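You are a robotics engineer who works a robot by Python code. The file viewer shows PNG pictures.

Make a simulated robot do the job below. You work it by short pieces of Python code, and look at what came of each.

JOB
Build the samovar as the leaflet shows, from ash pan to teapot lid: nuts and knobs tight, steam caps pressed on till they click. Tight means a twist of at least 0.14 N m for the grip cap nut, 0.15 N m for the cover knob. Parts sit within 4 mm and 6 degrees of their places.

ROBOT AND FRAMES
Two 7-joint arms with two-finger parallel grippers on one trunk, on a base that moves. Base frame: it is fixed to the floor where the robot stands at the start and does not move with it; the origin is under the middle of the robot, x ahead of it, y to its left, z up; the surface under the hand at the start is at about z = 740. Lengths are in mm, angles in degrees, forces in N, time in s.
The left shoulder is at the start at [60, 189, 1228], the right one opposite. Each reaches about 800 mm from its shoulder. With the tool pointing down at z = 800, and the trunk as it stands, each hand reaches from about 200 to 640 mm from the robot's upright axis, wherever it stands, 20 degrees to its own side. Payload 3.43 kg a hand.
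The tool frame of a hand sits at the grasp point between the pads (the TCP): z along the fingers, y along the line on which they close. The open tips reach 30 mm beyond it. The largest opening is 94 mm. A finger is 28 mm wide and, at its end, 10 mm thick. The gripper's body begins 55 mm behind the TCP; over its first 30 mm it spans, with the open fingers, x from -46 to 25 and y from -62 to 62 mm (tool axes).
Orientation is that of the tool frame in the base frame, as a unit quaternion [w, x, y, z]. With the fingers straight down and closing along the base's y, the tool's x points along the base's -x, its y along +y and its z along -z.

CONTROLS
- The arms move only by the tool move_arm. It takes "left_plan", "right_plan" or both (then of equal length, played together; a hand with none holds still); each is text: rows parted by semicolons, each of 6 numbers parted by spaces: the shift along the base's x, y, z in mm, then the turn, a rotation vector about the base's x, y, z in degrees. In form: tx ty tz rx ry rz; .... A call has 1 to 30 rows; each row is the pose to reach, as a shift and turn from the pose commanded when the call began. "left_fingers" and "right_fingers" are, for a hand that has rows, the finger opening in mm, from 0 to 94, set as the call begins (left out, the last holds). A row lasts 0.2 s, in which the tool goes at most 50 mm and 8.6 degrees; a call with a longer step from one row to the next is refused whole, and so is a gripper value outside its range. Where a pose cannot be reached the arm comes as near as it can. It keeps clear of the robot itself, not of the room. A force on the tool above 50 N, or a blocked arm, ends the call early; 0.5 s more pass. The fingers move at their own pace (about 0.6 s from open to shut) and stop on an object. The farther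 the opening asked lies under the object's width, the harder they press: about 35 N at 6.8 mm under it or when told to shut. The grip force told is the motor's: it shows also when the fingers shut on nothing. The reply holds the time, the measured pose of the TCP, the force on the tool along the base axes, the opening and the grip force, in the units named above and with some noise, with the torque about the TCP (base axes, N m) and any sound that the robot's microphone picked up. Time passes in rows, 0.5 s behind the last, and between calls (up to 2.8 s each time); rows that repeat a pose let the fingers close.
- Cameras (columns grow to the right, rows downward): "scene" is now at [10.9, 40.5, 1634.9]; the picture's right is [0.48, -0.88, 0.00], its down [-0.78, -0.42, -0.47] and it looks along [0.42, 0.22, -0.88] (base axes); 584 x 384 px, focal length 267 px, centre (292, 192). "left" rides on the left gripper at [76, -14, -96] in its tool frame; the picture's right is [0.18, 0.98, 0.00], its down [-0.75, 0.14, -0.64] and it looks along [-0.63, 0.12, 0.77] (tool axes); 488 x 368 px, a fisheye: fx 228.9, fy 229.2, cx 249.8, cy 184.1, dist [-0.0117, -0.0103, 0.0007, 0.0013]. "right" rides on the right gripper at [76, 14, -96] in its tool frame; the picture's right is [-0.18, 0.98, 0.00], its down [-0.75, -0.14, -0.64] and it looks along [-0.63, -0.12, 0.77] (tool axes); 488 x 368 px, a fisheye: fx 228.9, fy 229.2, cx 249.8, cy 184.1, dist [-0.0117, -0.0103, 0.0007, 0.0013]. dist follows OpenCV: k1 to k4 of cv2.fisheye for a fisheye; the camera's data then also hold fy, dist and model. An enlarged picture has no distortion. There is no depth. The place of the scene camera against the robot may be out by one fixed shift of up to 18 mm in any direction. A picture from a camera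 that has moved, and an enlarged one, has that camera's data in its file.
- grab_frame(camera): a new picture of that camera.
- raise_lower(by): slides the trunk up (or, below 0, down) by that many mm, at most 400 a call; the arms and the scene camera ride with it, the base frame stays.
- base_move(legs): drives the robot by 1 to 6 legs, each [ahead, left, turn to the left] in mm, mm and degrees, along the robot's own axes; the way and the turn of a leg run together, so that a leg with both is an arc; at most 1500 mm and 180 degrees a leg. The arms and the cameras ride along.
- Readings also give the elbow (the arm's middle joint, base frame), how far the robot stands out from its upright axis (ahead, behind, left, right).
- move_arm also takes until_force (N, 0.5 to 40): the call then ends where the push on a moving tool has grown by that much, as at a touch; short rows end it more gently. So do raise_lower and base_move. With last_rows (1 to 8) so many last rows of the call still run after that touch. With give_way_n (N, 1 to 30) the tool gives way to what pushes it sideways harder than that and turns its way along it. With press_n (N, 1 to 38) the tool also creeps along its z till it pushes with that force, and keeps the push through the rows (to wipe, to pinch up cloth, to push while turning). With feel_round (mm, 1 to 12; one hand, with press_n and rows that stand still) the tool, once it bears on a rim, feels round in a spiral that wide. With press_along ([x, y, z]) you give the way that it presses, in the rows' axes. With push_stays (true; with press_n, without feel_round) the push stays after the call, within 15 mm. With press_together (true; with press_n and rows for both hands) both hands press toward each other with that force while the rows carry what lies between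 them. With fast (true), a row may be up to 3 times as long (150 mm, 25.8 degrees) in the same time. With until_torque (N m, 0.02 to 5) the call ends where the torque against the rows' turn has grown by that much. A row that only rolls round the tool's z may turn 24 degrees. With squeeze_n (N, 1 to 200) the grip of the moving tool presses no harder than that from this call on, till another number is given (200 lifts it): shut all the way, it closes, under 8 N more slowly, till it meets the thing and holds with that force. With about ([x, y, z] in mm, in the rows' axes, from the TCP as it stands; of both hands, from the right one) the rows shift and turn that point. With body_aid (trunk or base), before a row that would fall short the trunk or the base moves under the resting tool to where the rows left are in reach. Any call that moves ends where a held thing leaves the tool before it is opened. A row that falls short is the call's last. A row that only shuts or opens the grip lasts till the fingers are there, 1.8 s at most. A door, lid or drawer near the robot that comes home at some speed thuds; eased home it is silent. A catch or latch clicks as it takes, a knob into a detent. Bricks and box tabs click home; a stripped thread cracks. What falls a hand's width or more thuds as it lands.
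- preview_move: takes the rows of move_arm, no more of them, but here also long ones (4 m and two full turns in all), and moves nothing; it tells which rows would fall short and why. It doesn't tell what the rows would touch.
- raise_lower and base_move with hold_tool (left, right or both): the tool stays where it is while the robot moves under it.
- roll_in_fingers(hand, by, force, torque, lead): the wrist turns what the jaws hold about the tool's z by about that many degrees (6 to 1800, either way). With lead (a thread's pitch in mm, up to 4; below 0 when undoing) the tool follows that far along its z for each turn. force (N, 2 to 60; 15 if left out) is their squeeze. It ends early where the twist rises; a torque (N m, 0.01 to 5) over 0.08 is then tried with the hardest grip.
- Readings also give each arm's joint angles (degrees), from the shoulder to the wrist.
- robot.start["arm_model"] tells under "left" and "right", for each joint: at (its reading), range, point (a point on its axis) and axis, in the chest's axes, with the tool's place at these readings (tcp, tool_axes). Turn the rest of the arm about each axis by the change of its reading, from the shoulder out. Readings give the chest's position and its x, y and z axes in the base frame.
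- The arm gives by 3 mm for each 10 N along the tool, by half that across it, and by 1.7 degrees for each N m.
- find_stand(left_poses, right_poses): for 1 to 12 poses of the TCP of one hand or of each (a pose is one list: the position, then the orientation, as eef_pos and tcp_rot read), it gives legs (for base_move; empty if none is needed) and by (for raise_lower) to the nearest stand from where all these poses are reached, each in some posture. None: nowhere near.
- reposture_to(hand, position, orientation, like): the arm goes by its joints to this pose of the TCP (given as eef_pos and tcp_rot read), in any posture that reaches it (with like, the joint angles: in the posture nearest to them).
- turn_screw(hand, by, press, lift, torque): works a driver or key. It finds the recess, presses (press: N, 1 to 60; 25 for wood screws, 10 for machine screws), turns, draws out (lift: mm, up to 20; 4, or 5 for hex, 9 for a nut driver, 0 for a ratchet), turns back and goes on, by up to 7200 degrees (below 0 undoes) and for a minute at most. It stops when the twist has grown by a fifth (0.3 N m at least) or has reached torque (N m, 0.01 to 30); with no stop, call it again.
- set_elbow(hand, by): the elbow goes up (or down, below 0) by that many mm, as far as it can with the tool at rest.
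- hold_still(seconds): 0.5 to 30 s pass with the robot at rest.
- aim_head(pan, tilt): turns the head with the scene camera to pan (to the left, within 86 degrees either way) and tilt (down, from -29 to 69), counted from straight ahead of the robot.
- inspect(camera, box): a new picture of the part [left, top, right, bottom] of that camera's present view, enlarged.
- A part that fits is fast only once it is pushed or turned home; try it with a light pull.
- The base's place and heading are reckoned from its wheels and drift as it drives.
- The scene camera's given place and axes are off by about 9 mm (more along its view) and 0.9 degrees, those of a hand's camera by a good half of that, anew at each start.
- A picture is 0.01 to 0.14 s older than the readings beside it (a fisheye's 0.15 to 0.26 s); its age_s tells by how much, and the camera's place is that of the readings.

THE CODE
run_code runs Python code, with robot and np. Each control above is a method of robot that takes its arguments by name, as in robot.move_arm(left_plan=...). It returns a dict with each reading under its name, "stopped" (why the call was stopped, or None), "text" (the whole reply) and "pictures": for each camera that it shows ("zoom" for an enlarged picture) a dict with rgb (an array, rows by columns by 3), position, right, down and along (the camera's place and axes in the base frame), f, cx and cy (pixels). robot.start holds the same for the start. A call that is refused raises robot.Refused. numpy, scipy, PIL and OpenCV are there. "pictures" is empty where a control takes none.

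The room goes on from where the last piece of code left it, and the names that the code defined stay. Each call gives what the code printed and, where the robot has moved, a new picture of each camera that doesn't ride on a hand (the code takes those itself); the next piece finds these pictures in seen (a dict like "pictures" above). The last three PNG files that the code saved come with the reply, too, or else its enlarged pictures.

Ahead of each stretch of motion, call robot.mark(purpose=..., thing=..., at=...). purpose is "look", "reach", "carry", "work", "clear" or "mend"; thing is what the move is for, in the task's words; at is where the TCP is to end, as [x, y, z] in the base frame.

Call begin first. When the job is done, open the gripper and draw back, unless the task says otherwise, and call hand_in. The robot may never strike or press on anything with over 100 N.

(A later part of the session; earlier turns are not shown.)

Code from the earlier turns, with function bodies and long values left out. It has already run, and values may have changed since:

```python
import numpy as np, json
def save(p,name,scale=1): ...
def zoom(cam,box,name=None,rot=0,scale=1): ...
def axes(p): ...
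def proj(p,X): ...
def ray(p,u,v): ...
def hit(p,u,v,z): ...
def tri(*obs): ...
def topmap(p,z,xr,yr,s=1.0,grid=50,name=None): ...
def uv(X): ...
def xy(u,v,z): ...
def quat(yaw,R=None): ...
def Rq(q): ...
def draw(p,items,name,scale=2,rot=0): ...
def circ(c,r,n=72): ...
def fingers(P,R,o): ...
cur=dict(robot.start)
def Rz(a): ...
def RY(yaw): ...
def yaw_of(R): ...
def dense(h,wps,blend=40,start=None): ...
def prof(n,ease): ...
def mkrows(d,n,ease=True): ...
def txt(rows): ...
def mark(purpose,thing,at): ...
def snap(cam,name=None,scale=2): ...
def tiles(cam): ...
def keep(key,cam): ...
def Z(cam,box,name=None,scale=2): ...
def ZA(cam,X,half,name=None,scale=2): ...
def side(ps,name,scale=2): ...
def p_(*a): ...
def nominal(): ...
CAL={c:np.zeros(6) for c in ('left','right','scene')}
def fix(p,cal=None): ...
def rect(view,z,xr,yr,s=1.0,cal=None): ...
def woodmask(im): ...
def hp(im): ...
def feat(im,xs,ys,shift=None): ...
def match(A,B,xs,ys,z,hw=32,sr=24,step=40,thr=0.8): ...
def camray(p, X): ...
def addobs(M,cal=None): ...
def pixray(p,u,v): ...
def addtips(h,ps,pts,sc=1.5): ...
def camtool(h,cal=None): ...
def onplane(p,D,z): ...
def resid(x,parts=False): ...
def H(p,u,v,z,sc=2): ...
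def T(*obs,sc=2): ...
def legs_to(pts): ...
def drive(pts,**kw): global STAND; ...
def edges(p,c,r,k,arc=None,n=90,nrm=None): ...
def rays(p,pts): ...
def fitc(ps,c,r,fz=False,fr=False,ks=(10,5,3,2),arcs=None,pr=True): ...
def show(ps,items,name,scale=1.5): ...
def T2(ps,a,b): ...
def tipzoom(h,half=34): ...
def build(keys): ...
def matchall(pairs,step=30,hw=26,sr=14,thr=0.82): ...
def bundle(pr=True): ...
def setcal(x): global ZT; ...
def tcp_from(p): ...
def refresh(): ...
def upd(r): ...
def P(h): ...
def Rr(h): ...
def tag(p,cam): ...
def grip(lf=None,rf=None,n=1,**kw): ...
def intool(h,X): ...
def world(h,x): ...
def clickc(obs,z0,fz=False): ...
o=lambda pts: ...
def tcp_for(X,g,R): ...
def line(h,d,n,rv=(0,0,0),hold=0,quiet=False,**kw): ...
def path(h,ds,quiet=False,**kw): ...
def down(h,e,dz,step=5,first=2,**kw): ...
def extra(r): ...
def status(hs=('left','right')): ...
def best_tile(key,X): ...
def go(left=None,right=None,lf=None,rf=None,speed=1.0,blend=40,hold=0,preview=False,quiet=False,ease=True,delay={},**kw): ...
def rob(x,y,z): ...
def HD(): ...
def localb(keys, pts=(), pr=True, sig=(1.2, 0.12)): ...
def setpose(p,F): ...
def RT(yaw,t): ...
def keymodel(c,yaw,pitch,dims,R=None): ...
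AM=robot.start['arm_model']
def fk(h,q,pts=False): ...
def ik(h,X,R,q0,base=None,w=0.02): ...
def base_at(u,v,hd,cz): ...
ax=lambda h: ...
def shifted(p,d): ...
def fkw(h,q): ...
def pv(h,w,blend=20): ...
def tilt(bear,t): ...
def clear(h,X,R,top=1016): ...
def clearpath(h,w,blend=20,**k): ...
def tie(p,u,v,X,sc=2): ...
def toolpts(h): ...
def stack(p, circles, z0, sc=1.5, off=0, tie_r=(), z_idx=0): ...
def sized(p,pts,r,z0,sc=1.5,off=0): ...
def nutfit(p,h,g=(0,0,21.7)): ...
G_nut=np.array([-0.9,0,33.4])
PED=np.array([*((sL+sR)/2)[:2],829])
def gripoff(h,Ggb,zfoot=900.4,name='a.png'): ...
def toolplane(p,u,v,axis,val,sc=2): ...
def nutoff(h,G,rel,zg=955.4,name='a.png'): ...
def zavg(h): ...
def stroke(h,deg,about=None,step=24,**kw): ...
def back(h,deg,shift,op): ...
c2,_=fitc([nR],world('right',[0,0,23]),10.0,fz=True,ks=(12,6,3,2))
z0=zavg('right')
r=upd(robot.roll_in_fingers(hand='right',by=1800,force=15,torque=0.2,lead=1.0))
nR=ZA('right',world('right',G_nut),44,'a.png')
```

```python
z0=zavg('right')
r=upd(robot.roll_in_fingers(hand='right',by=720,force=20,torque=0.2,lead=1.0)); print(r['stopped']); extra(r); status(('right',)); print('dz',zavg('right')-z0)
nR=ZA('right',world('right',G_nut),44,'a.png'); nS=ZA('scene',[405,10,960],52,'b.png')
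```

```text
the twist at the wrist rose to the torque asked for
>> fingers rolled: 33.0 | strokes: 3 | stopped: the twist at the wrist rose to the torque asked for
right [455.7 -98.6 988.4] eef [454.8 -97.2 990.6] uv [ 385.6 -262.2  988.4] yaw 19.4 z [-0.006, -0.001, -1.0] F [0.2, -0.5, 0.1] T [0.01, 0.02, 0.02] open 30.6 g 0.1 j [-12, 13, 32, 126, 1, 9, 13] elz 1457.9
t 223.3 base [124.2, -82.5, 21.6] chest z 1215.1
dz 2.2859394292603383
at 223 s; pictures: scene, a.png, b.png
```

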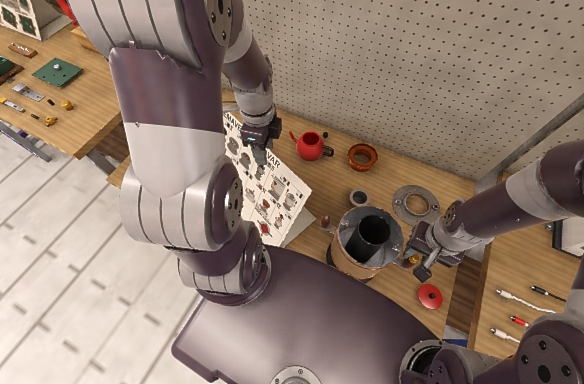

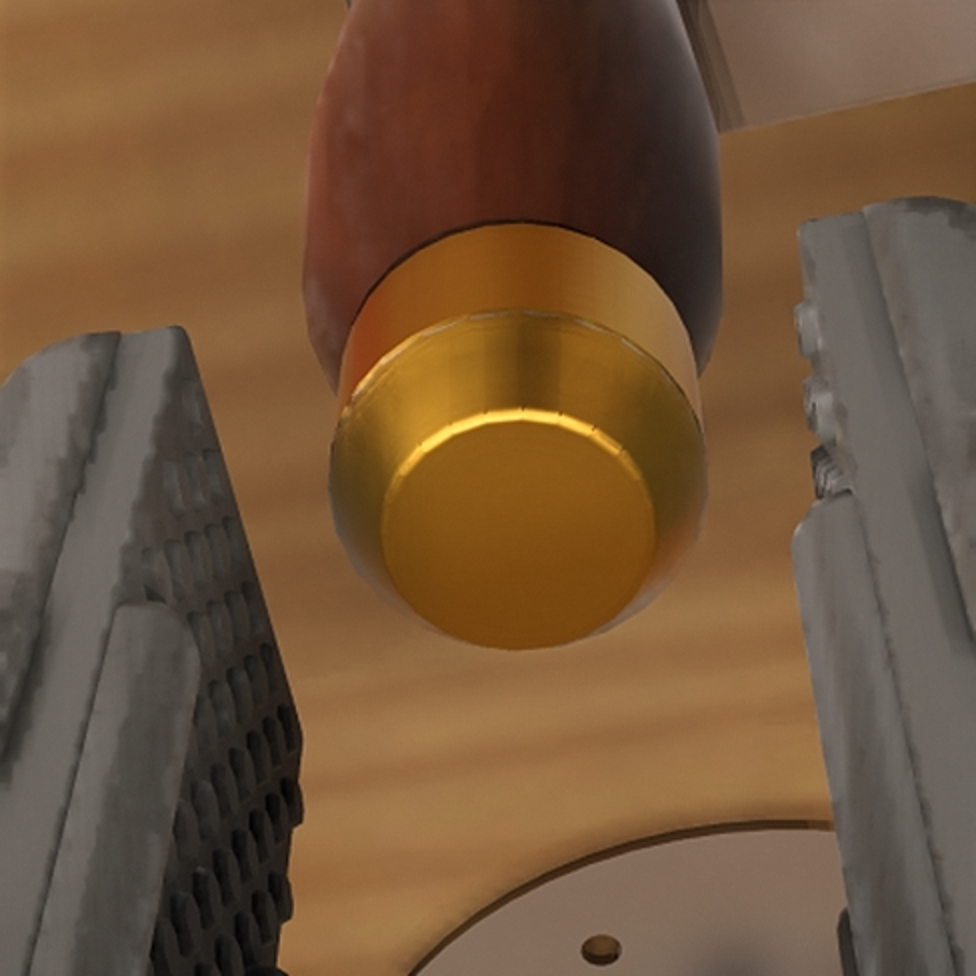

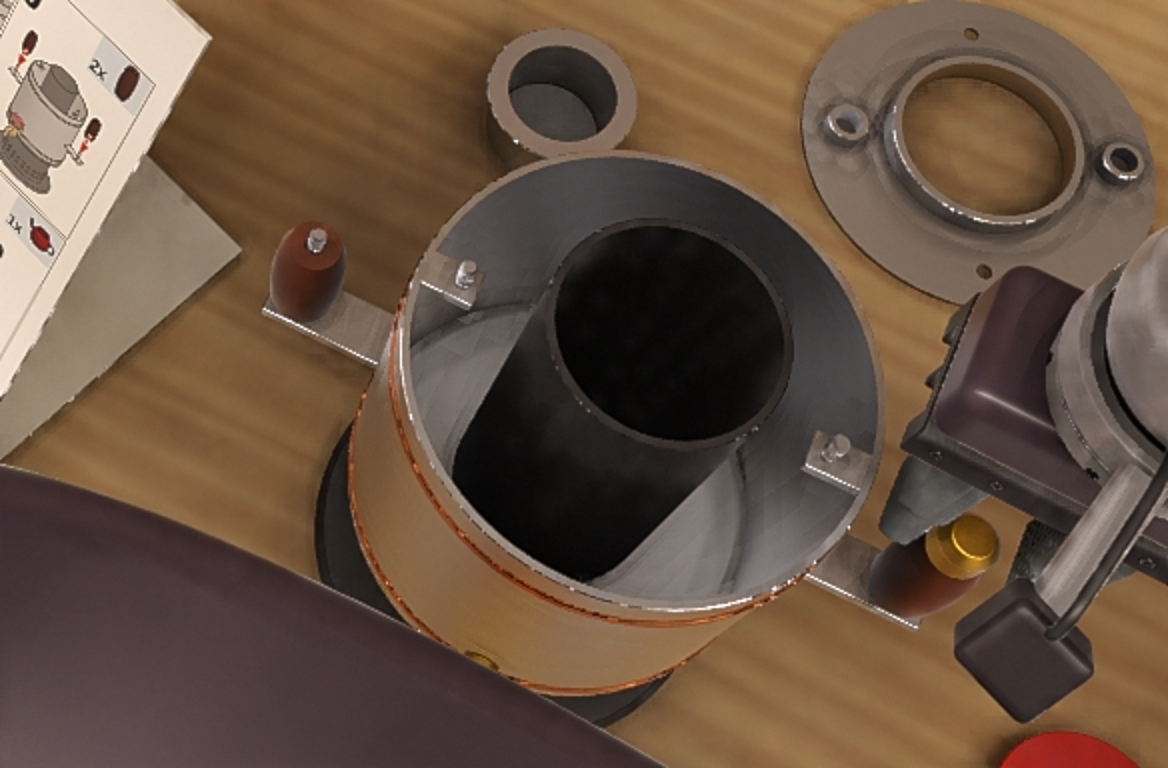

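```python
import inspect as _i
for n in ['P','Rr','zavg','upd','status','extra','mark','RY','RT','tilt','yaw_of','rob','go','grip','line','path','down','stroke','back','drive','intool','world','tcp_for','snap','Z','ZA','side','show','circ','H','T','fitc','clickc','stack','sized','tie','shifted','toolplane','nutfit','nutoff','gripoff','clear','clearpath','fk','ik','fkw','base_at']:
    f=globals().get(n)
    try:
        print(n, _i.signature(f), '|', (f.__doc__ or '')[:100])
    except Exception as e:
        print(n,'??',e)
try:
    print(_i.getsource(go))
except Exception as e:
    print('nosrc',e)
print(PED, CAL if 'CAL' in globals() else None)
s0=snap('scene','s0')
```

```text
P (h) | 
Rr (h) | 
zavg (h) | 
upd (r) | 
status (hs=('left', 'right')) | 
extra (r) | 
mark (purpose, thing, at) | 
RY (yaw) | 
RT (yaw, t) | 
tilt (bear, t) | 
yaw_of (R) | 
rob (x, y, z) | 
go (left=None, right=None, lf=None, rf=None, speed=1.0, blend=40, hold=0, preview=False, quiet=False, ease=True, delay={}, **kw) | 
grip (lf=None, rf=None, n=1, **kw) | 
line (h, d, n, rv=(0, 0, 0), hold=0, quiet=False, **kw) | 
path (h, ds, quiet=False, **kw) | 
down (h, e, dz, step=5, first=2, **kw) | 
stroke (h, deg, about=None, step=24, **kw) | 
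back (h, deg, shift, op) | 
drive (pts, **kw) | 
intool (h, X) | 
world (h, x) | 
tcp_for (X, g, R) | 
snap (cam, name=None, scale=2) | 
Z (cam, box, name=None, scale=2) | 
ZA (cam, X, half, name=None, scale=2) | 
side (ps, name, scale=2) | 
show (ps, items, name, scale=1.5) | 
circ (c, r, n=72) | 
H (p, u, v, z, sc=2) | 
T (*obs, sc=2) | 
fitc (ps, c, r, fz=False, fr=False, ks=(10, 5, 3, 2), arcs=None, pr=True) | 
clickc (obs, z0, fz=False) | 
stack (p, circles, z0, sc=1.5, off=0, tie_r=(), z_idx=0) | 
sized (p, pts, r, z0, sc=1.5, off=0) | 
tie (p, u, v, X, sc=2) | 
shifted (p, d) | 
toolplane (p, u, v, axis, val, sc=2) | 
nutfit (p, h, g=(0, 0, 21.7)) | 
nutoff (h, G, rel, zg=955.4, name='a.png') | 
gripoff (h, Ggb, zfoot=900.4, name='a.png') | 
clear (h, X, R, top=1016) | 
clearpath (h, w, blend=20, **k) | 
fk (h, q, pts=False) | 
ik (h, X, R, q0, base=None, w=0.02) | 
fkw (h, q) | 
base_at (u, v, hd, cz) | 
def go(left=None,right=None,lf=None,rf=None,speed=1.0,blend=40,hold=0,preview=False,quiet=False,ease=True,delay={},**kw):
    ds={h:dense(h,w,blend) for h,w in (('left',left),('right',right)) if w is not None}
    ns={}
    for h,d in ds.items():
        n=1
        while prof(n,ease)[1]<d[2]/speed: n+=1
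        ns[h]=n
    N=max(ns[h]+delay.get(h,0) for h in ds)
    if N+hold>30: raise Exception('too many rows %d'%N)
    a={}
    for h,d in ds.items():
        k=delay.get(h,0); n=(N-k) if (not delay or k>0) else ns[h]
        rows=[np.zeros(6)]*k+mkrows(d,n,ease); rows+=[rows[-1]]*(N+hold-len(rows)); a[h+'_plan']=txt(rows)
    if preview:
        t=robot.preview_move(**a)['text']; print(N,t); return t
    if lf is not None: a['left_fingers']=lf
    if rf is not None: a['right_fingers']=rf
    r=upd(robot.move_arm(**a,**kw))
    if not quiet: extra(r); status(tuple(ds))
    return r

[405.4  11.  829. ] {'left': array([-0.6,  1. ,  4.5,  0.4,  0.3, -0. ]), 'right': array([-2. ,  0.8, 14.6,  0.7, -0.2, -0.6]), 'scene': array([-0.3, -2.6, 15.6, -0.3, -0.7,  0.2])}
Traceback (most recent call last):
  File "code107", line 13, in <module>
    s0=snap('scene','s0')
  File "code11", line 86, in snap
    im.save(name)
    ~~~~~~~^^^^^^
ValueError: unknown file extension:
at 223 s; pictures: none, as the robot has not moved
```

```python
s0=snap('scene','s0.png')
status()
```

```text
left [ 322.9  312.6 1096.8] eef [ 323.5  312.7 1098. ] uv [ 416.5  168.8 1096.8] yaw -54.9 z [-0.001, -0.0, -1.0] F [0.0, -1.0, 0.5] T [0.04, -0.02, 0.0] open 38.3 g 0.1 j [21, 5, 18, 123, 0, 35, -98] elz 1506.7
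right [455.7 -98.6 988.4] eef [454.8 -97.2 990.6] uv [ 385.6 -262.2  988.4] yaw 19.4 z [-0.006, -0.001, -1.0] F [0.2, -0.5, 0.1] T [0.01, 0.02, 0.02] open 30.6 g 0.1 j [-12, 13, 32, 126, 1, 9, 13] elz 1457.9
t 223.3 base [124.2, -82.5, 21.6] chest z 1215.1
at 223 s; pictures: s0.png
```

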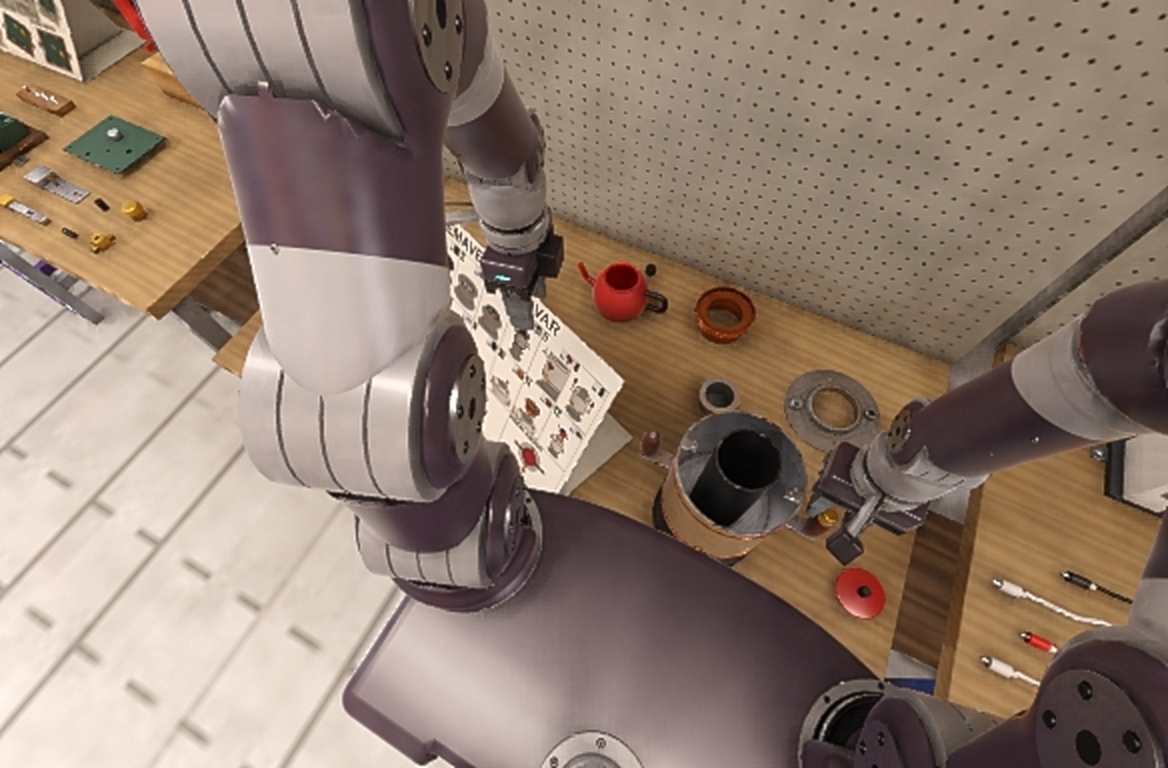

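```python
PED=np.array([407.5,10,829.])
nA=np.array([549,14,741.])
q0=cur['right_joint angles']
for yaw in (90,120,135,150,165,180,-165,-150,-135,-120,-90):
    o=[]
    for t in (0,-8,-12,-16):
        R=RT(yaw,t); X=nA+[0,0,1]-R.apply([0,0,33.4-5])+[0,0,5]
        q=np.array(q0,float); q[6]=np.clip(-((yaw-21.6+180)%360-180)-10,-170,170)
        q,e=ik('right',X,R,q)
        o.append('t%d c%.0f e%.0f j7 %.0f j6 %.0f j5 %.0f'%(t,clear('right',X,R)[0],e,q[6],q[5],q[4]))
    print(yaw,' | '.join(o))
print(RT(180,10).apply([0,0,1]), RT(180,-10).apply([0,0,1]))
print(AM['right']['range'])
```

```text
90 t0 c0 e0 j7 -50 j6 11 j5 -0 | t-8 c0 e0 j7 -32 j6 22 j5 -16 | t-12 c0 e0 j7 -28 j6 28 j5 -18 | t-16 c0 e0 j7 -25 j6 34 j5 -20
120 t0 c0 e0 j7 -80 j6 11 j5 -0 | t-8 c0 e22 j7 -170 j6 -8 j5 95 | t-12 c0 e25 j7 -170 j6 -12 j5 97 | t-16 c0 e29 j7 -170 j6 -16 j5 99
135 t0 c0 e0 j7 -95 j6 11 j5 -0 | t-8 c0 e18 j7 -170 j6 -8 j5 79 | t-12 c0 e20 j7 -170 j6 -12 j5 82 | t-16 c0 e22 j7 -170 j6 -16 j5 84
150 t0 c0 e0 j7 -110 j6 11 j5 -0 | t-8 c0 e15 j7 -170 j6 -8 j5 64 | t-12 c0 e14 j7 -170 j6 -12 j5 67 | t-16 c0 e14 j7 -170 j6 -16 j5 69
165 t0 c0 e0 j7 -125 j6 11 j5 -0 | t-8 c0 e11 j7 -170 j6 -8 j5 48 | t-12 c0 e10 j7 -170 j6 -12 j5 51 | t-16 c0 e8 j7 -170 j6 -17 j5 53
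180 t0 c3 e0 j7 -140 j6 11 j5 -0 | t-8 c0 e9 j7 -170 j6 -8 j5 33 | t-12 c0 e7 j7 -170 j6 -13 j5 35 | t-16 c0 e4 j7 -170 j6 -19 j5 37
-165 t0 c0 e0 j7 -155 j6 11 j5 -0 | t-8 c0 e7 j7 -170 j6 -7 j5 16 | t-12 c0 e6 j7 -170 j6 -14 j5 18 | t-16 c0 e5 j7 -170 j6 -21 j5 20
-150 t0 c0 e9 j7 170 j6 6 j5 19 | t-8 c0 e0 j7 168 j6 -4 j5 23 | t-12 c0 e0 j7 170 j6 -7 j5 21 | t-16 c0 e0 j7 170 j6 -9 j5 22
-135 t0 c2 e3 j7 170 j6 8 j5 5 | t-8 c0 e0 j7 154 j6 2 j5 21 | t-12 c0 e0 j7 148 j6 2 j5 26 | t-16 c0 e0 j7 143 j6 3 j5 31
-120 t0 c0 e0 j7 160 j6 11 j5 -0 | t-8 c0 e6 j7 170 j6 -7 j5 -11 | t-12 c0 e6 j7 170 j6 -14 j5 -12 | t-16 c0 e6 j7 170 j6 -21 j5 -14
-90 t0 c0 e0 j7 130 j6 11 j5 -0 | t-8 c0 e10 j7 170 j6 -7 j5 -43 | t-12 c0 e8 j7 170 j6 -12 j5 -45 | t-16 c0 e6 j7 170 j6 -17 j5 -48
[-0.2  0.  -1. ] [ 0.2 -0.  -1. ]
[[-129.0, 129.0], [-18.0, 155.0], [-26.0, 95.0], [2.0, 147.0], [-164.0, 164.0], [-115.0, 55.0], [-172.0, 172.0]]
at 223 s; pictures: none, as the robot has not moved
```

```python
for yaw in (135,150,165,180,-165,-150,-135):
    o=[]
    for t in (0,6,10,14):
        R=RT(yaw,t); X=nA+[0,0,1]-R.apply([0,0,33.4-5])+[0,0,5]
        q=np.array(q0,float); q[6]=np.clip(-((yaw-21.6+180)%360-180)+18,-170,170)
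        q,e=ik('right',X,R,q)
        o.append('t%d c%.0f e%.0f j %s'%(t,clear('right',X,R)[0],e,np.round(q[4:]).astype(int).tolist()))
    print(yaw,' | '.join(o))
r1=snap('right','r1.png'); l1=snap('left','l1.png')
```

```text
135 t0 c0 e0 j [0, 11, -95] | t6 c7 e0 j [-148, -11, 50] | t10 c13 e0 j [-139, -15, 39] | t14 c18 e0 j [37, 23, -139]
150 t0 c0 e0 j [0, 11, -110] | t6 c7 e0 j [19, 17, -132] | t10 c12 e0 j [25, 21, -140] | t14 c18 e0 j [29, 26, -145]
165 t0 c0 e0 j [0, 11, -125] | t6 c8 e0 j [15, 19, -142] | t10 c14 e0 j [19, 24, -148] | t14 c21 e0 j [22, 29, -151]
180 t0 c3 e0 j [0, 11, -140] | t6 c12 e0 j [11, 20, -152] | t10 c19 e0 j [13, 26, -156] | t14 c26 e0 j [15, 32, -158]
-165 t0 c0 e0 j [0, 11, -155] | t6 c9 e0 j [6, 21, -163] | t10 c15 e0 j [8, 28, -165] | t14 c22 e0 j [9, 35, -166]
-150 t0 c0 e9 j [19, 6, 170] | t6 c7 e18 j [17, 15, 170] | t10 c12 e23 j [16, 22, 170] | t14 c19 e28 j [15, 29, 170]
-135 t0 c2 e3 j [5, 8, 170] | t6 c10 e8 j [4, 19, 170] | t10 c14 e11 j [3, 26, 170] | t14 c19 e15 j [3, 34, 170]
at 223 s; pictures: r1.png, l1.png
```

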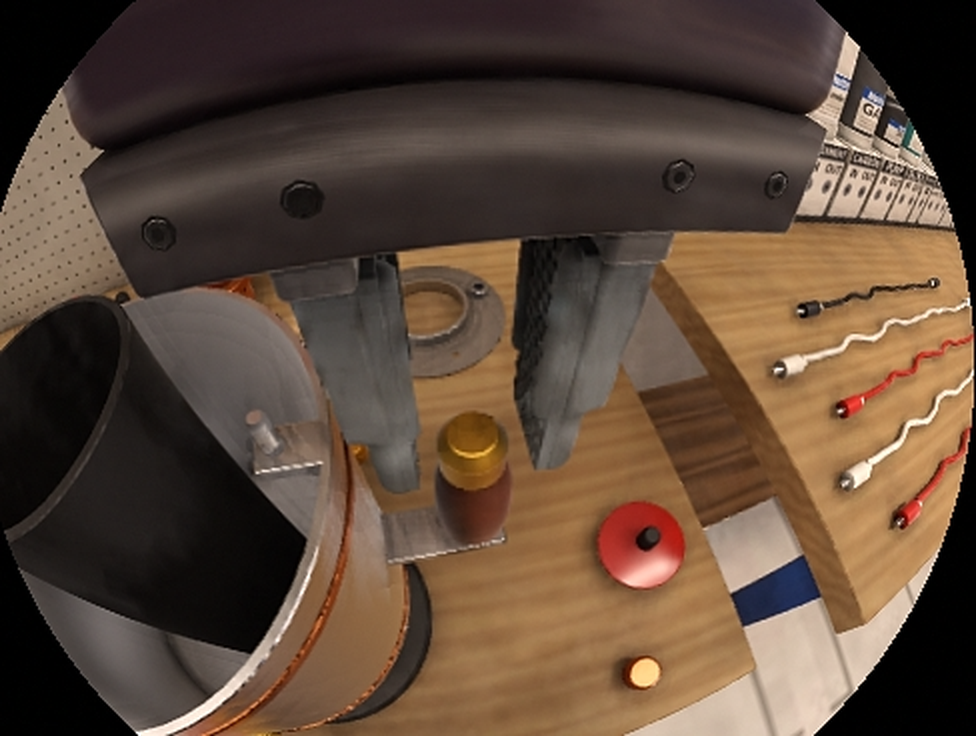

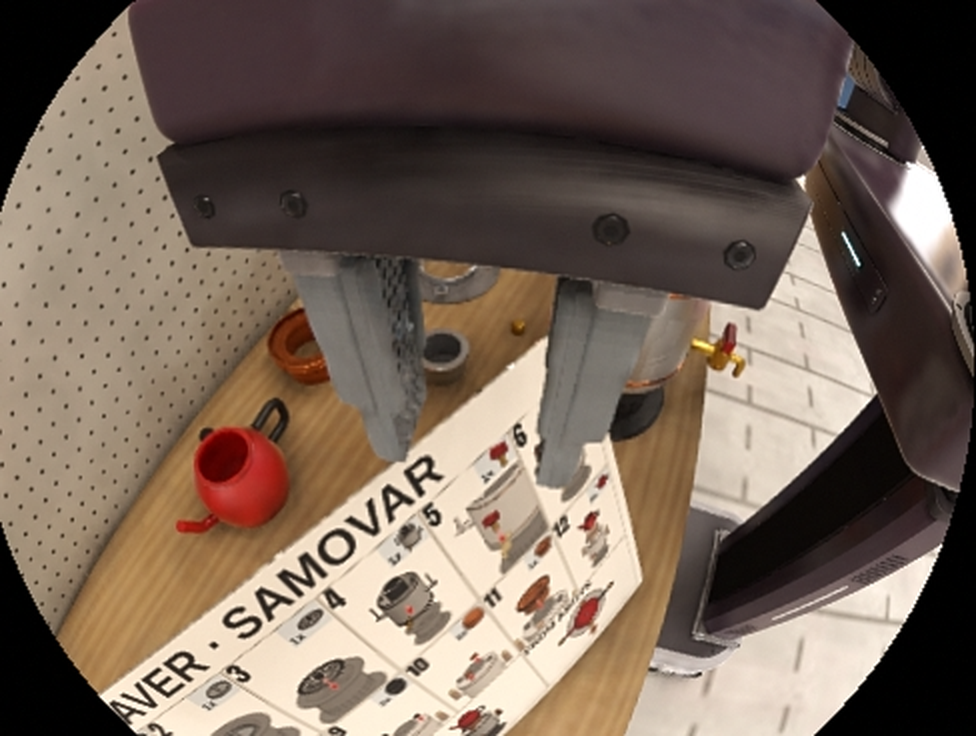

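```python
zl=ZA('left',nA+[0,0,8],25); zr=ZA('right',nA+[0,0,8],25)
show([zl,zr],[circ(nA+[0,0,10.4],9.91,30),circ(nA+[0,0,15.6],6.75,30)],'a.png',2)
```

```text
at 223 s; pictures: a.png
```

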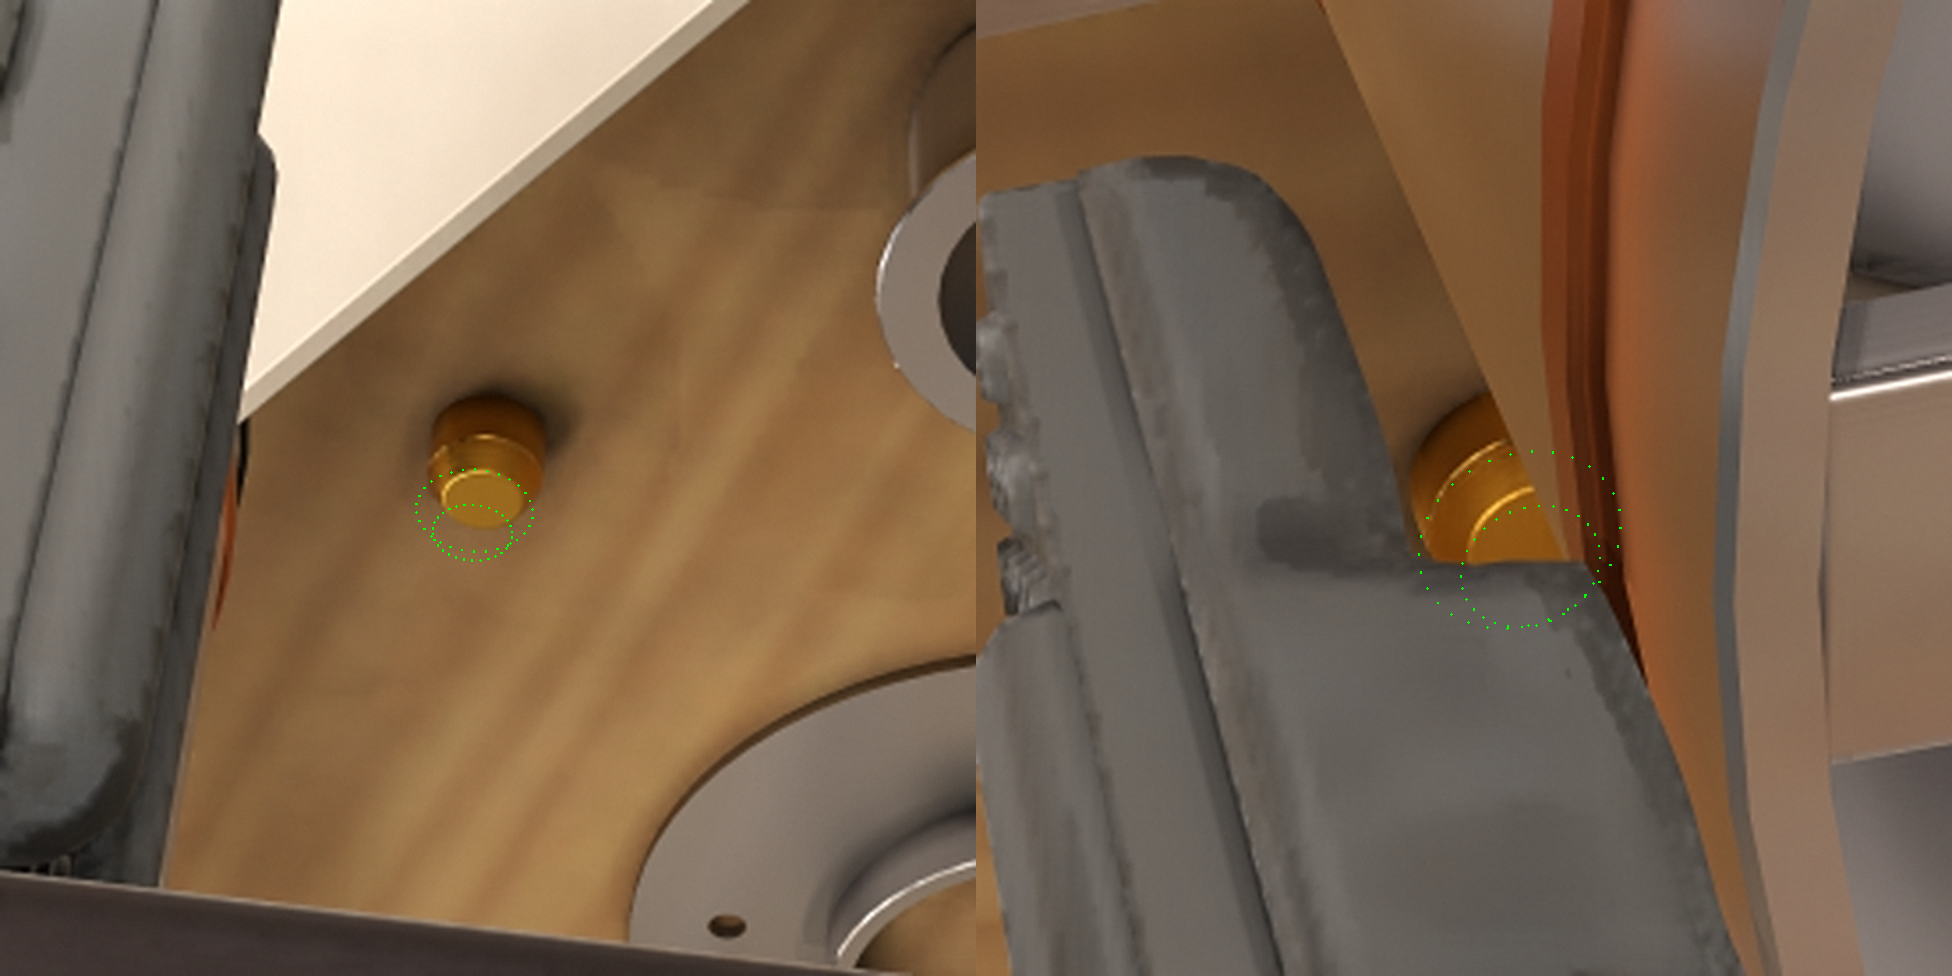

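```python
a=H(zl,482,498,756.6); b=H(zr,1535-976,548,756.6); print(a,b,T((zl,482,498),(zr,1535-976,548)))
nA=np.r_[(a[:2]+b[:2])/2,741.]
print(nA,np.linalg.norm((nA-PED)[:2]),np.degrees(np.arctan2(*(nA-PED)[1::-1])))
for t in (8,10,12):
    R=RT(178,t); X=nA+[0,0,6]-R.apply([0,0,27])
    print(t,X,clear('right',X,R), (X+R.apply([[14,0,30],[-14,0,30]]))[:,2])
t=10; Rn=RT(178,t); Xn=nA+[0,0,6]-Rn.apply([0,0,26])
hov=Xn-Rn.apply([0,0,45])
w=[P('right')+[0,0,35],(np.array([520,-80,1030]),100),(np.array([585,0,960]),RT(178,t)),(hov,Rn)]
print(clearpath('right',w,25)); go(right=w,blend=25,preview=True)
```

```text
[544.5  21.3 756.6] [546.9  13.7 756.6] (array([549.3,  16.1, 750.2]), [0.7, 0.7])
[545.7  17.5 741. ] 138.3711729643295 3.120433024416494
8 [549.4  17.4 773.7] (np.float64(12.222357560888227), np.float64(230.36790732752928), np.float64(76.92043827007394)) [742.1 746. ]
10 [550.4  17.4 773.6] (np.float64(15.513279358072339), np.float64(233.69338644266386), np.float64(79.34330358321674)) [741.6 746.5]
12 [551.3  17.3 773.4] (np.float64(18.856698031530797), np.float64(237.19989284174815), np.float64(81.8090959438996)) [741.2 747. ]
[  2. 222.   0.]
25 every row is in reach
at 223 s; pictures: scene
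```

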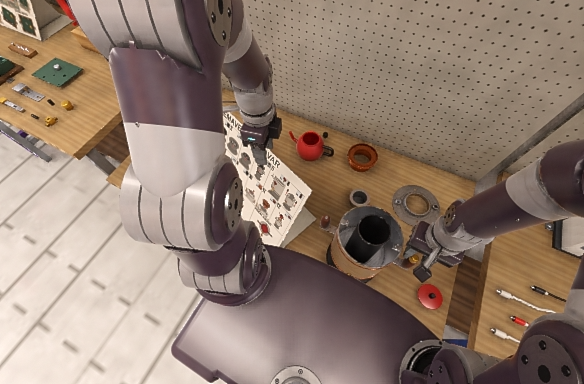

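```python
t=9; Rn=RT(178,t); Xn=nA+[0,0,6]-Rn.apply([0,0,27.3])
hov=Xn-Rn.apply([0,0,40])
w=[(P('right')+[0,0,35],35),(np.array([515,-85,1025]),80),(np.array([580,-15,950]),RT(145,t*0.7)),(hov,Rn)]
X,Q,*_=dense('right',w,25)
print([int(clear('right',X[i],Q[i])[0]) for i in range(0,600,20)],[int(clear('right',X[i],Q[i])[2]) for i in range(0,600,20)])
go(right=w,blend=25,preview=True)
```

```text
[1, 2, 1, 0, 1, 3, 5, 8, 11, 14, 18, 22, 24, 25, 27, 28, 31, 33, 31, 30, 31, 30, 31, 33, 34, 31, 28, 25, 23, 21] [0, 0, 0, 6, 8, 8, 9, 9, 9, 9, 9, 12, 15, 20, 27, 35, 42, 50, 58, 66, 64, 64, 66, 70, 71, 71, 72, 74, 76, 80]
21 every row is in reach
at 223 s; pictures: scene
```

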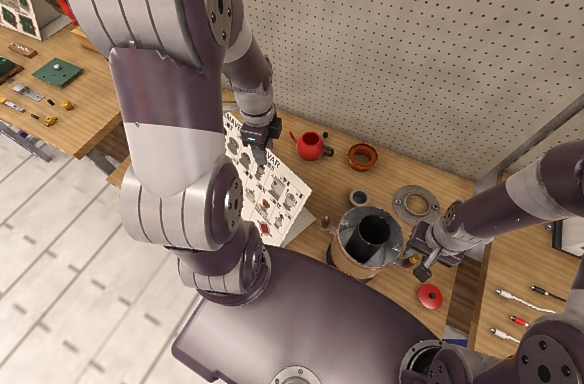

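```python
mark('reach','grip cap nut',Xn)
go(right=w,blend=25,rf=34)
p=ZA('right',nA+[0,0,8],30); r1=snap('right','r1.png')
show([p],[circ(nA+[0,0,10.4],9.91,30),circ(nA+[0,0,15.6],6.75,30)],'a.png',2)
```

```text
right [553.6  18.7 813.1] eef [554.3  17.9 813.2] uv [ 520.3 -190.   813.1] yaw 178.2 z [-0.162, 0.007, -0.987] F [0.0, 0.3, 0.6] T [0.02, 0.0, 0.0] open 33.9 g 0.0 j [-16, 61, 28, 72, 13, 27, -153] elz 1260.4
t 228.0 base [124.2, -82.5, 21.6] chest z 1214.6
at 228 s; pictures: scene, r1.png, a.png
```

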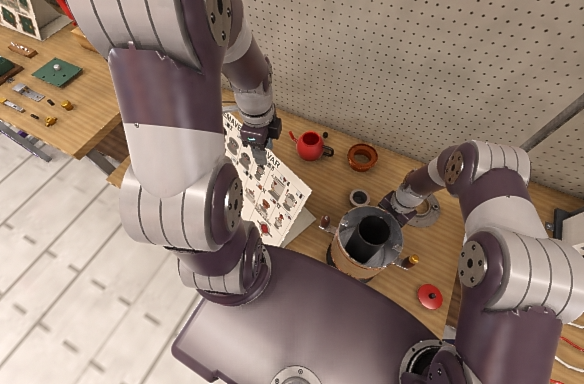

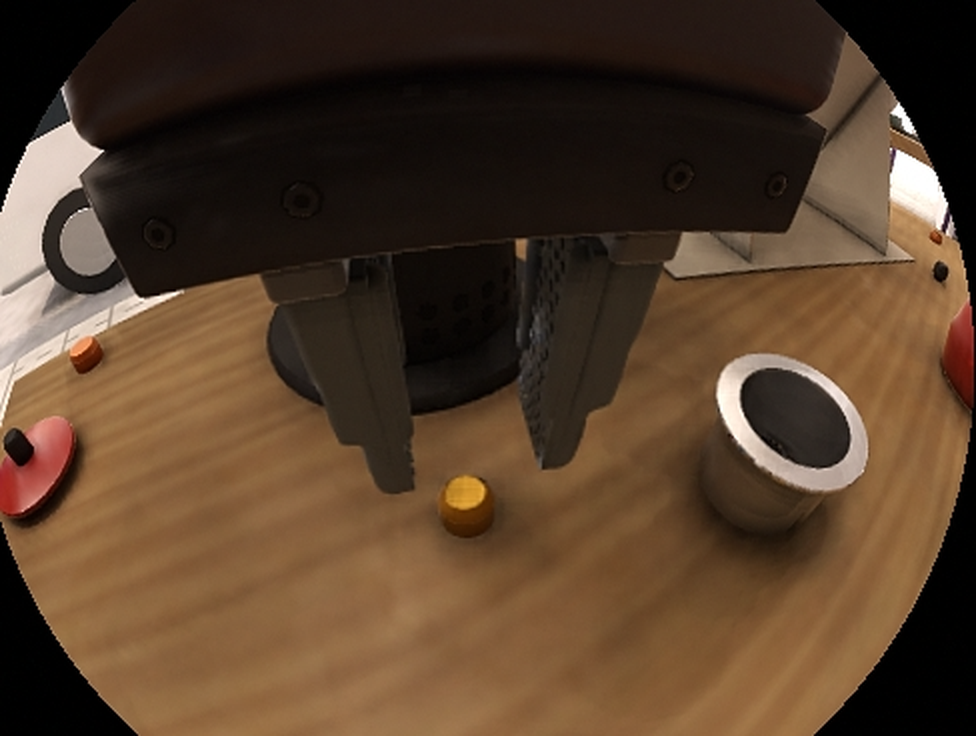

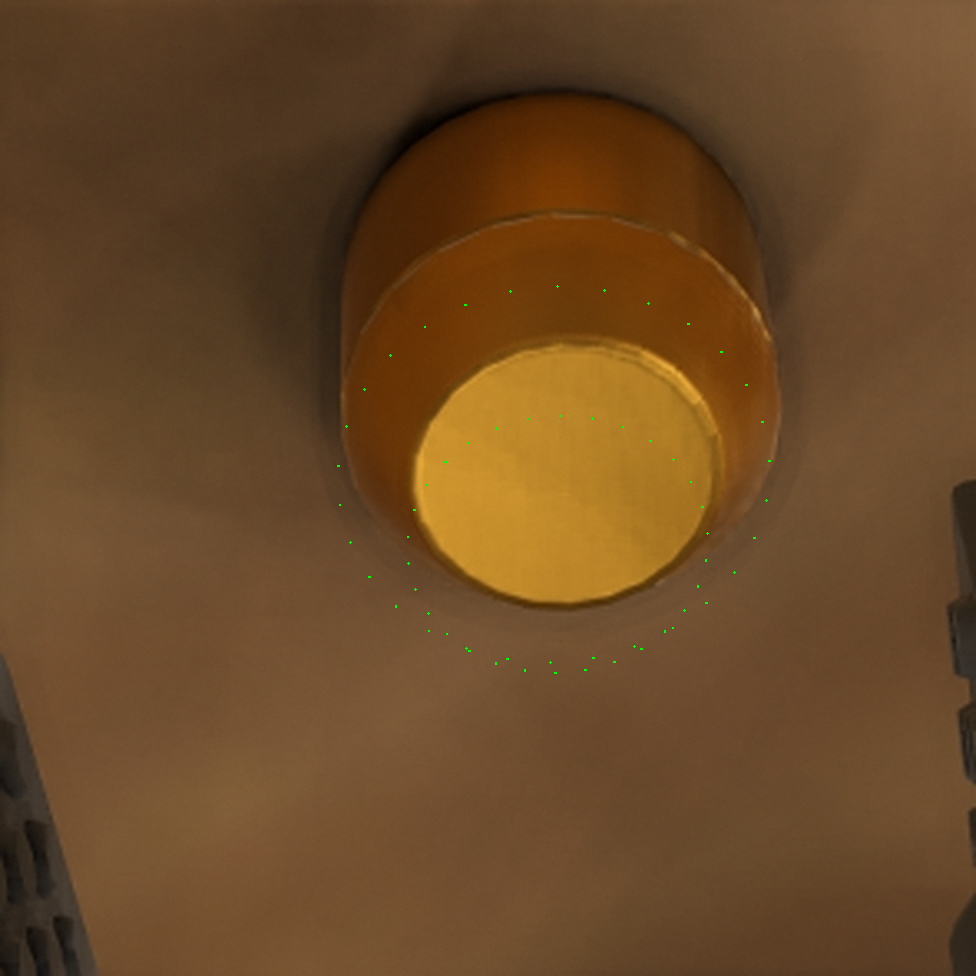

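```python
c0=H(p,566,472,756.6)
c,r=fitc([p],c0,6.78,fz=True,ks=(6,3,2))
c2,r2=fitc([p],c-[0,0,5.2],9.91,fz=True,ks=(6,3,2))
print(intool('right',c2))
pStr1=ZA('right',xy(589,-77,770),50); pLid1=ZA('right',xy(375,-405,755),45); pCapA1=ZA('right',xy(277,-369,750),25)
side([pStr1,pLid1,pCapA1],'a.png',1.3)
```

```text
circle [549.17, 16.55, 756.6] r 6.54 n 89 inl 1.00 med 0.03
circle [549.1, 16.46, 751.4] r 9.89 n 86 inl 1.00 med 0.07
[ 5.7  2.5 61.6]
at 228 s; pictures: a.png
```

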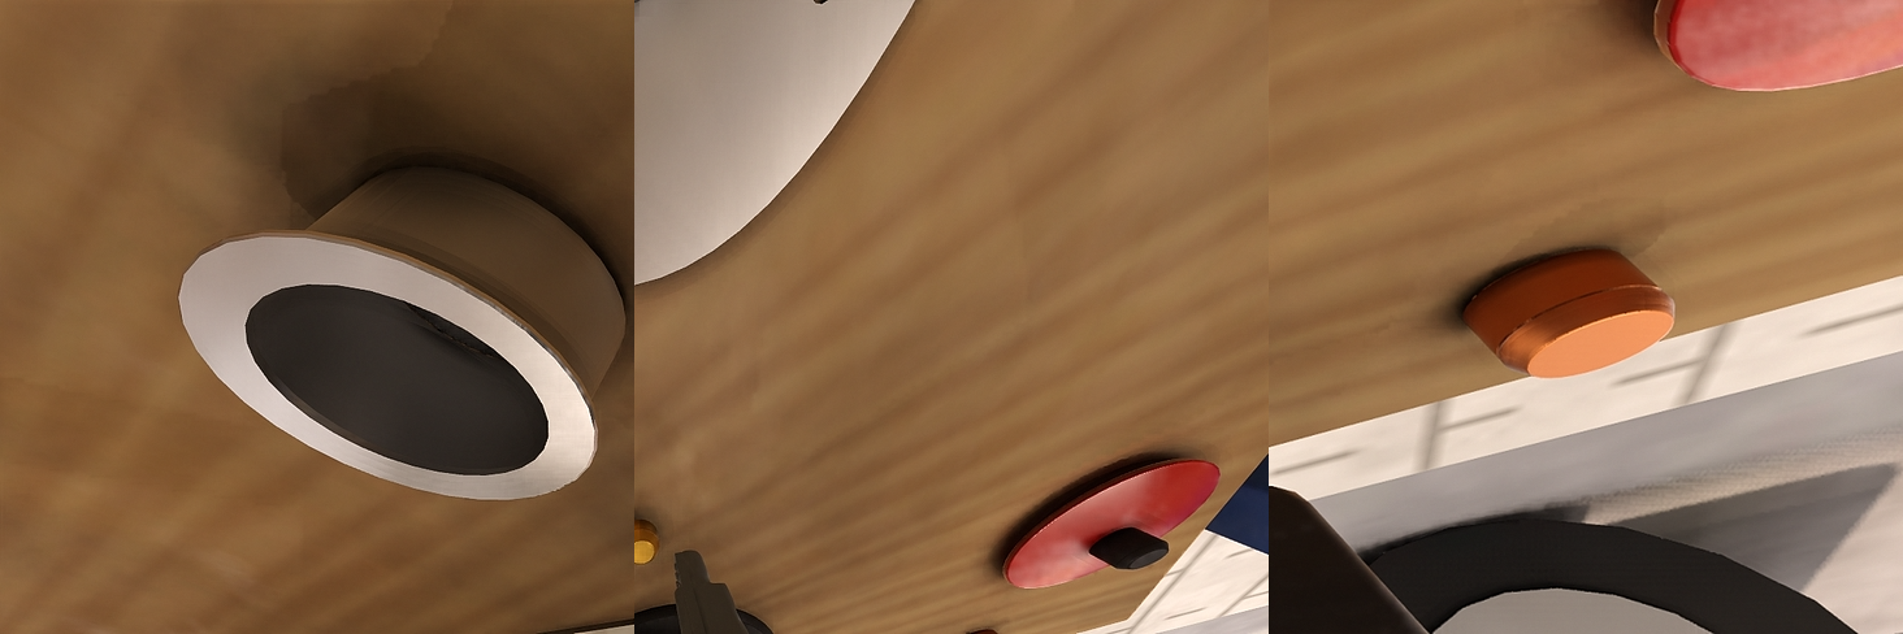

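```python
nA=np.r_[c2[:2],741.]
Xn=nA+[0,0,6]-Rr('right').apply([0,0,27.3]); print(Xn)
mark('reach','grip cap nut',Xn)
go(right=[Xn],speed=0.45,until_force=6)
grip(rf=0,squeeze_n=20)
p=ZA('right',world('right',[0,0,24]),28)
c2,r2=fitc([p],nA+[0,0,10.4],9.91,fz=True,ks=(12,6,3,2)); c,r=fitc([p],c2+[0,0,5.2],6.7,fz=True,ks=(6,3,2))
show([p],[circ(c2,9.91,30),circ(c,6.7,30)],'a.png',2); print(intool('right',c2))
```

```text
[553.5  16.3 773.9]
right [554.6  15.2 774.5] eef [555.3  14.9 775.6] uv [ 519.9 -193.7  774.5] yaw 178.1 z [-0.161, 0.007, -0.987] F [-0.2, 0.8, -0.5] T [-0.04, 0.04, -0.01] open 33.9 g 0.1 j [-15, 68, 28, 66, 13, 26, -154] elz 1223.5
t 230.1 base [124.2, -82.5, 21.6] chest z 1214.6
right [553.2  14.3 775.3] eef [555.   14.7 775.7] uv [ 518.2 -194.   775.3] yaw 178.0 z [-0.164, 0.003, -0.986] F [0.6, -0.1, 0.7] T [0.0, -0.02, 0.0] open 19.0 g 20.6 j [-15, 68, 28, 66, 13, 26, -154] elz 1223.5
t 231.2 base [124.2, -82.5, 21.6] chest z 1214.6
circle [549.14, 16.44, 751.4] r 9.74 n 32 inl 1.00 med 0.06
circle [549.16, 16.41, 756.6] r 6.75 n 24 inl 1.00 med 0.06
[-0.1 -2.1 24.2]
at 231 s; pictures: scene, a.png
```

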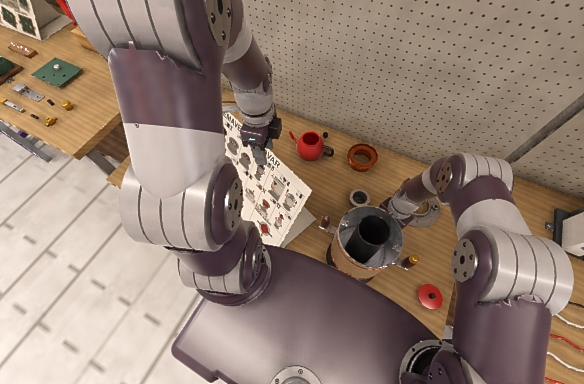

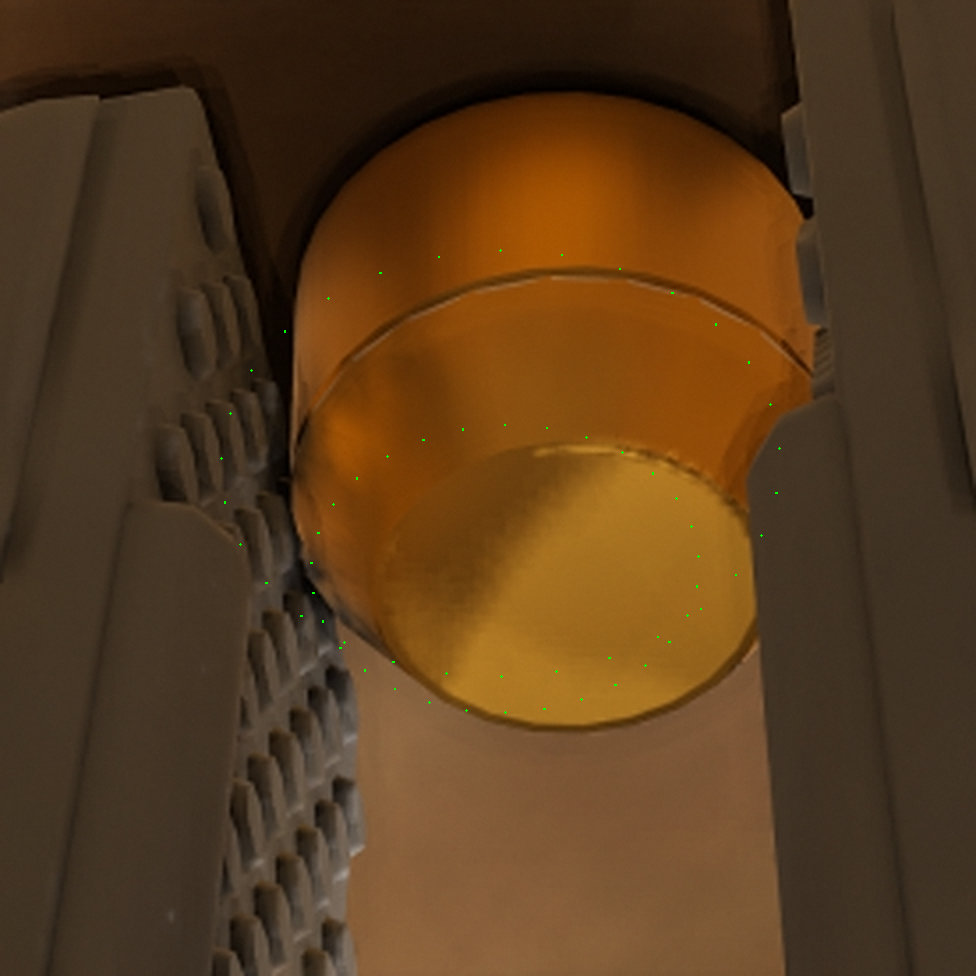

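```python
c0=H(p,568,587,756.6)
c,r=fitc([p],c0,6.7,fz=True,fr=True,ks=(6,3,2),arcs=[(90,270)]); c2,r2=fitc([p],c-[0,0,5.2],9.91,fz=True,fr=True,ks=(6,3,2),arcs=[(-60,60)])
G_nutA=intool('right',c2-[0,0,10.4]); print(intool('right',c2),G_nutA)
R_pick=Rr('right')
sL=np.array([361,118,964.5])
for yw in (150,130,112,90):
    R=Rz(yw-178)*R_pick; X=tcp_for(sL+[0,0,26],G_nutA,R); q=np.array(cur['right_joint angles'],float); q[6]=-120
    q,e=ik('right',X,R,q); print(yw,X,np.round(q),round(e,1),np.round(clear('right',X-[0,0,31],R)))
R1=Rz(112-178)*R_pick; X1=tcp_for(sL+[0,0,26],G_nutA,R1)
w=[P('right')+[10,0,60],(np.array([570,35,990]),Rz(-10)*R_pick),(np.array([490,105,1065]),Rz(-40)*R_pick),(X1+[25,0,30],R1),(X1,R1)]
X,Q,*_=dense('right',w,30)
print([[int(x) for x in clear('right',X[i],Q[i])] for i in range(0,600,25)])
go(right=w,blend=30,preview=True)
```

```text
circle [547.96, 14.55, 756.6] r 6.70 n 84 inl 1.00 med 0.07
circle [547.59, 14.36, 751.4] r 9.91 n 89 inl 1.00 med 0.02
[-1.6  0.  24.5] [ 0.1 -0.  34.7]
150 [ 365.9  115.3 1024.8] [ -45.   23.   24.  103.   19.   31. -100.] 0.0 [ 1. 37.  0.]
130 [ 364.6  113.8 1024.8] [-46.  22.  23. 107.  20.  25. -81.] 0.0 [ 9. 45.  0.]
112 [ 363.2  112.9 1024.8] [-47.  22.  22. 110.  19.  21. -61.] 0.0 [13. 53.  0.]
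90 [ 361.1  112.4 1024.8] [-49.  21.  21. 113.  11.  17. -30.] 0.0 [ 6. 56.  0.]
[[17, 235, 79], [21, 229, 83], [25, 223, 86], [27, 219, 88], [27, 215, 90], [27, 211, 91], [28, 205, 93], [28, 202, 97], [36, 202, 105], [48, 200, 115], [41, 193, 122], [29, 184, 125], [19, 176, 132], [12, 170, 128], [8, 160, 114], [12, 146, 102], [14, 132, 91], [15, 117, 79], [14, 104, 65], [12, 92, 54], [10, 80, 47], [9, 69, 44], [10, 60, 37], [17, 55, 25]]
14 every row is in reach
at 231 s; pictures: scene
```

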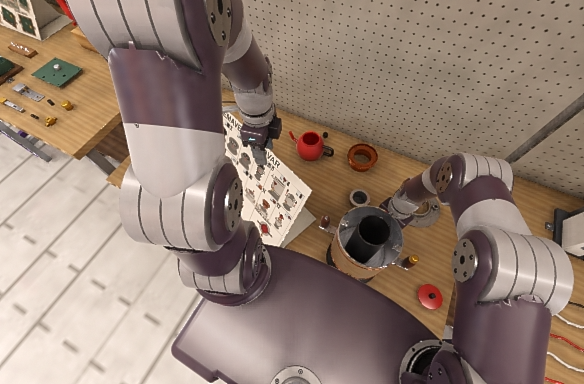

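```python
R1=Rz(140-178)*R_pick; X1=tcp_for(sL+[0,0,26],G_nutA,R1)
w=[P('right')+[10,0,60],(np.array([572,40,990]),Rz(-8)*R_pick),(np.array([495,122,1065]),Rz(-22)*R_pick),(X1+[25,8,25],Rz(3)*R1),(X1,R1)]
X,Q,*_=dense('right',w,30)
print(np.min([[int(x) for x in clear('right',X[i],Q[i])] for i in range(0,600,25)],0))
mark('carry','grip cap nut',tcp_for(sL-[0,0,4.7],G_nutA,R1))
go(right=w,blend=30,speed=0.9)
p=ZA('right',sL+[0,0,8],50,'a.png')
nS2=ZA('scene',[380,80,975],30,'b.png')
```

```text
[ 0 34 21]
right [ 367.3  117.4 1022.5] eef [ 366.1  115.8 1024.4] uv [ 384.5  -28.7 1022.5] yaw 140.2 z [-0.122, 0.1, -0.988] F [0.5, -0.1, -0.4] T [0.02, -0.03, 0.01] open 19.0 g 20.4 j [-45, 20, 29, 102, 19, 28, -90] elz 1444.5
t 234.3 base [124.2, -82.5, 21.6] chest z 1214.5
at 234 s; pictures: scene, a.png, b.png
```

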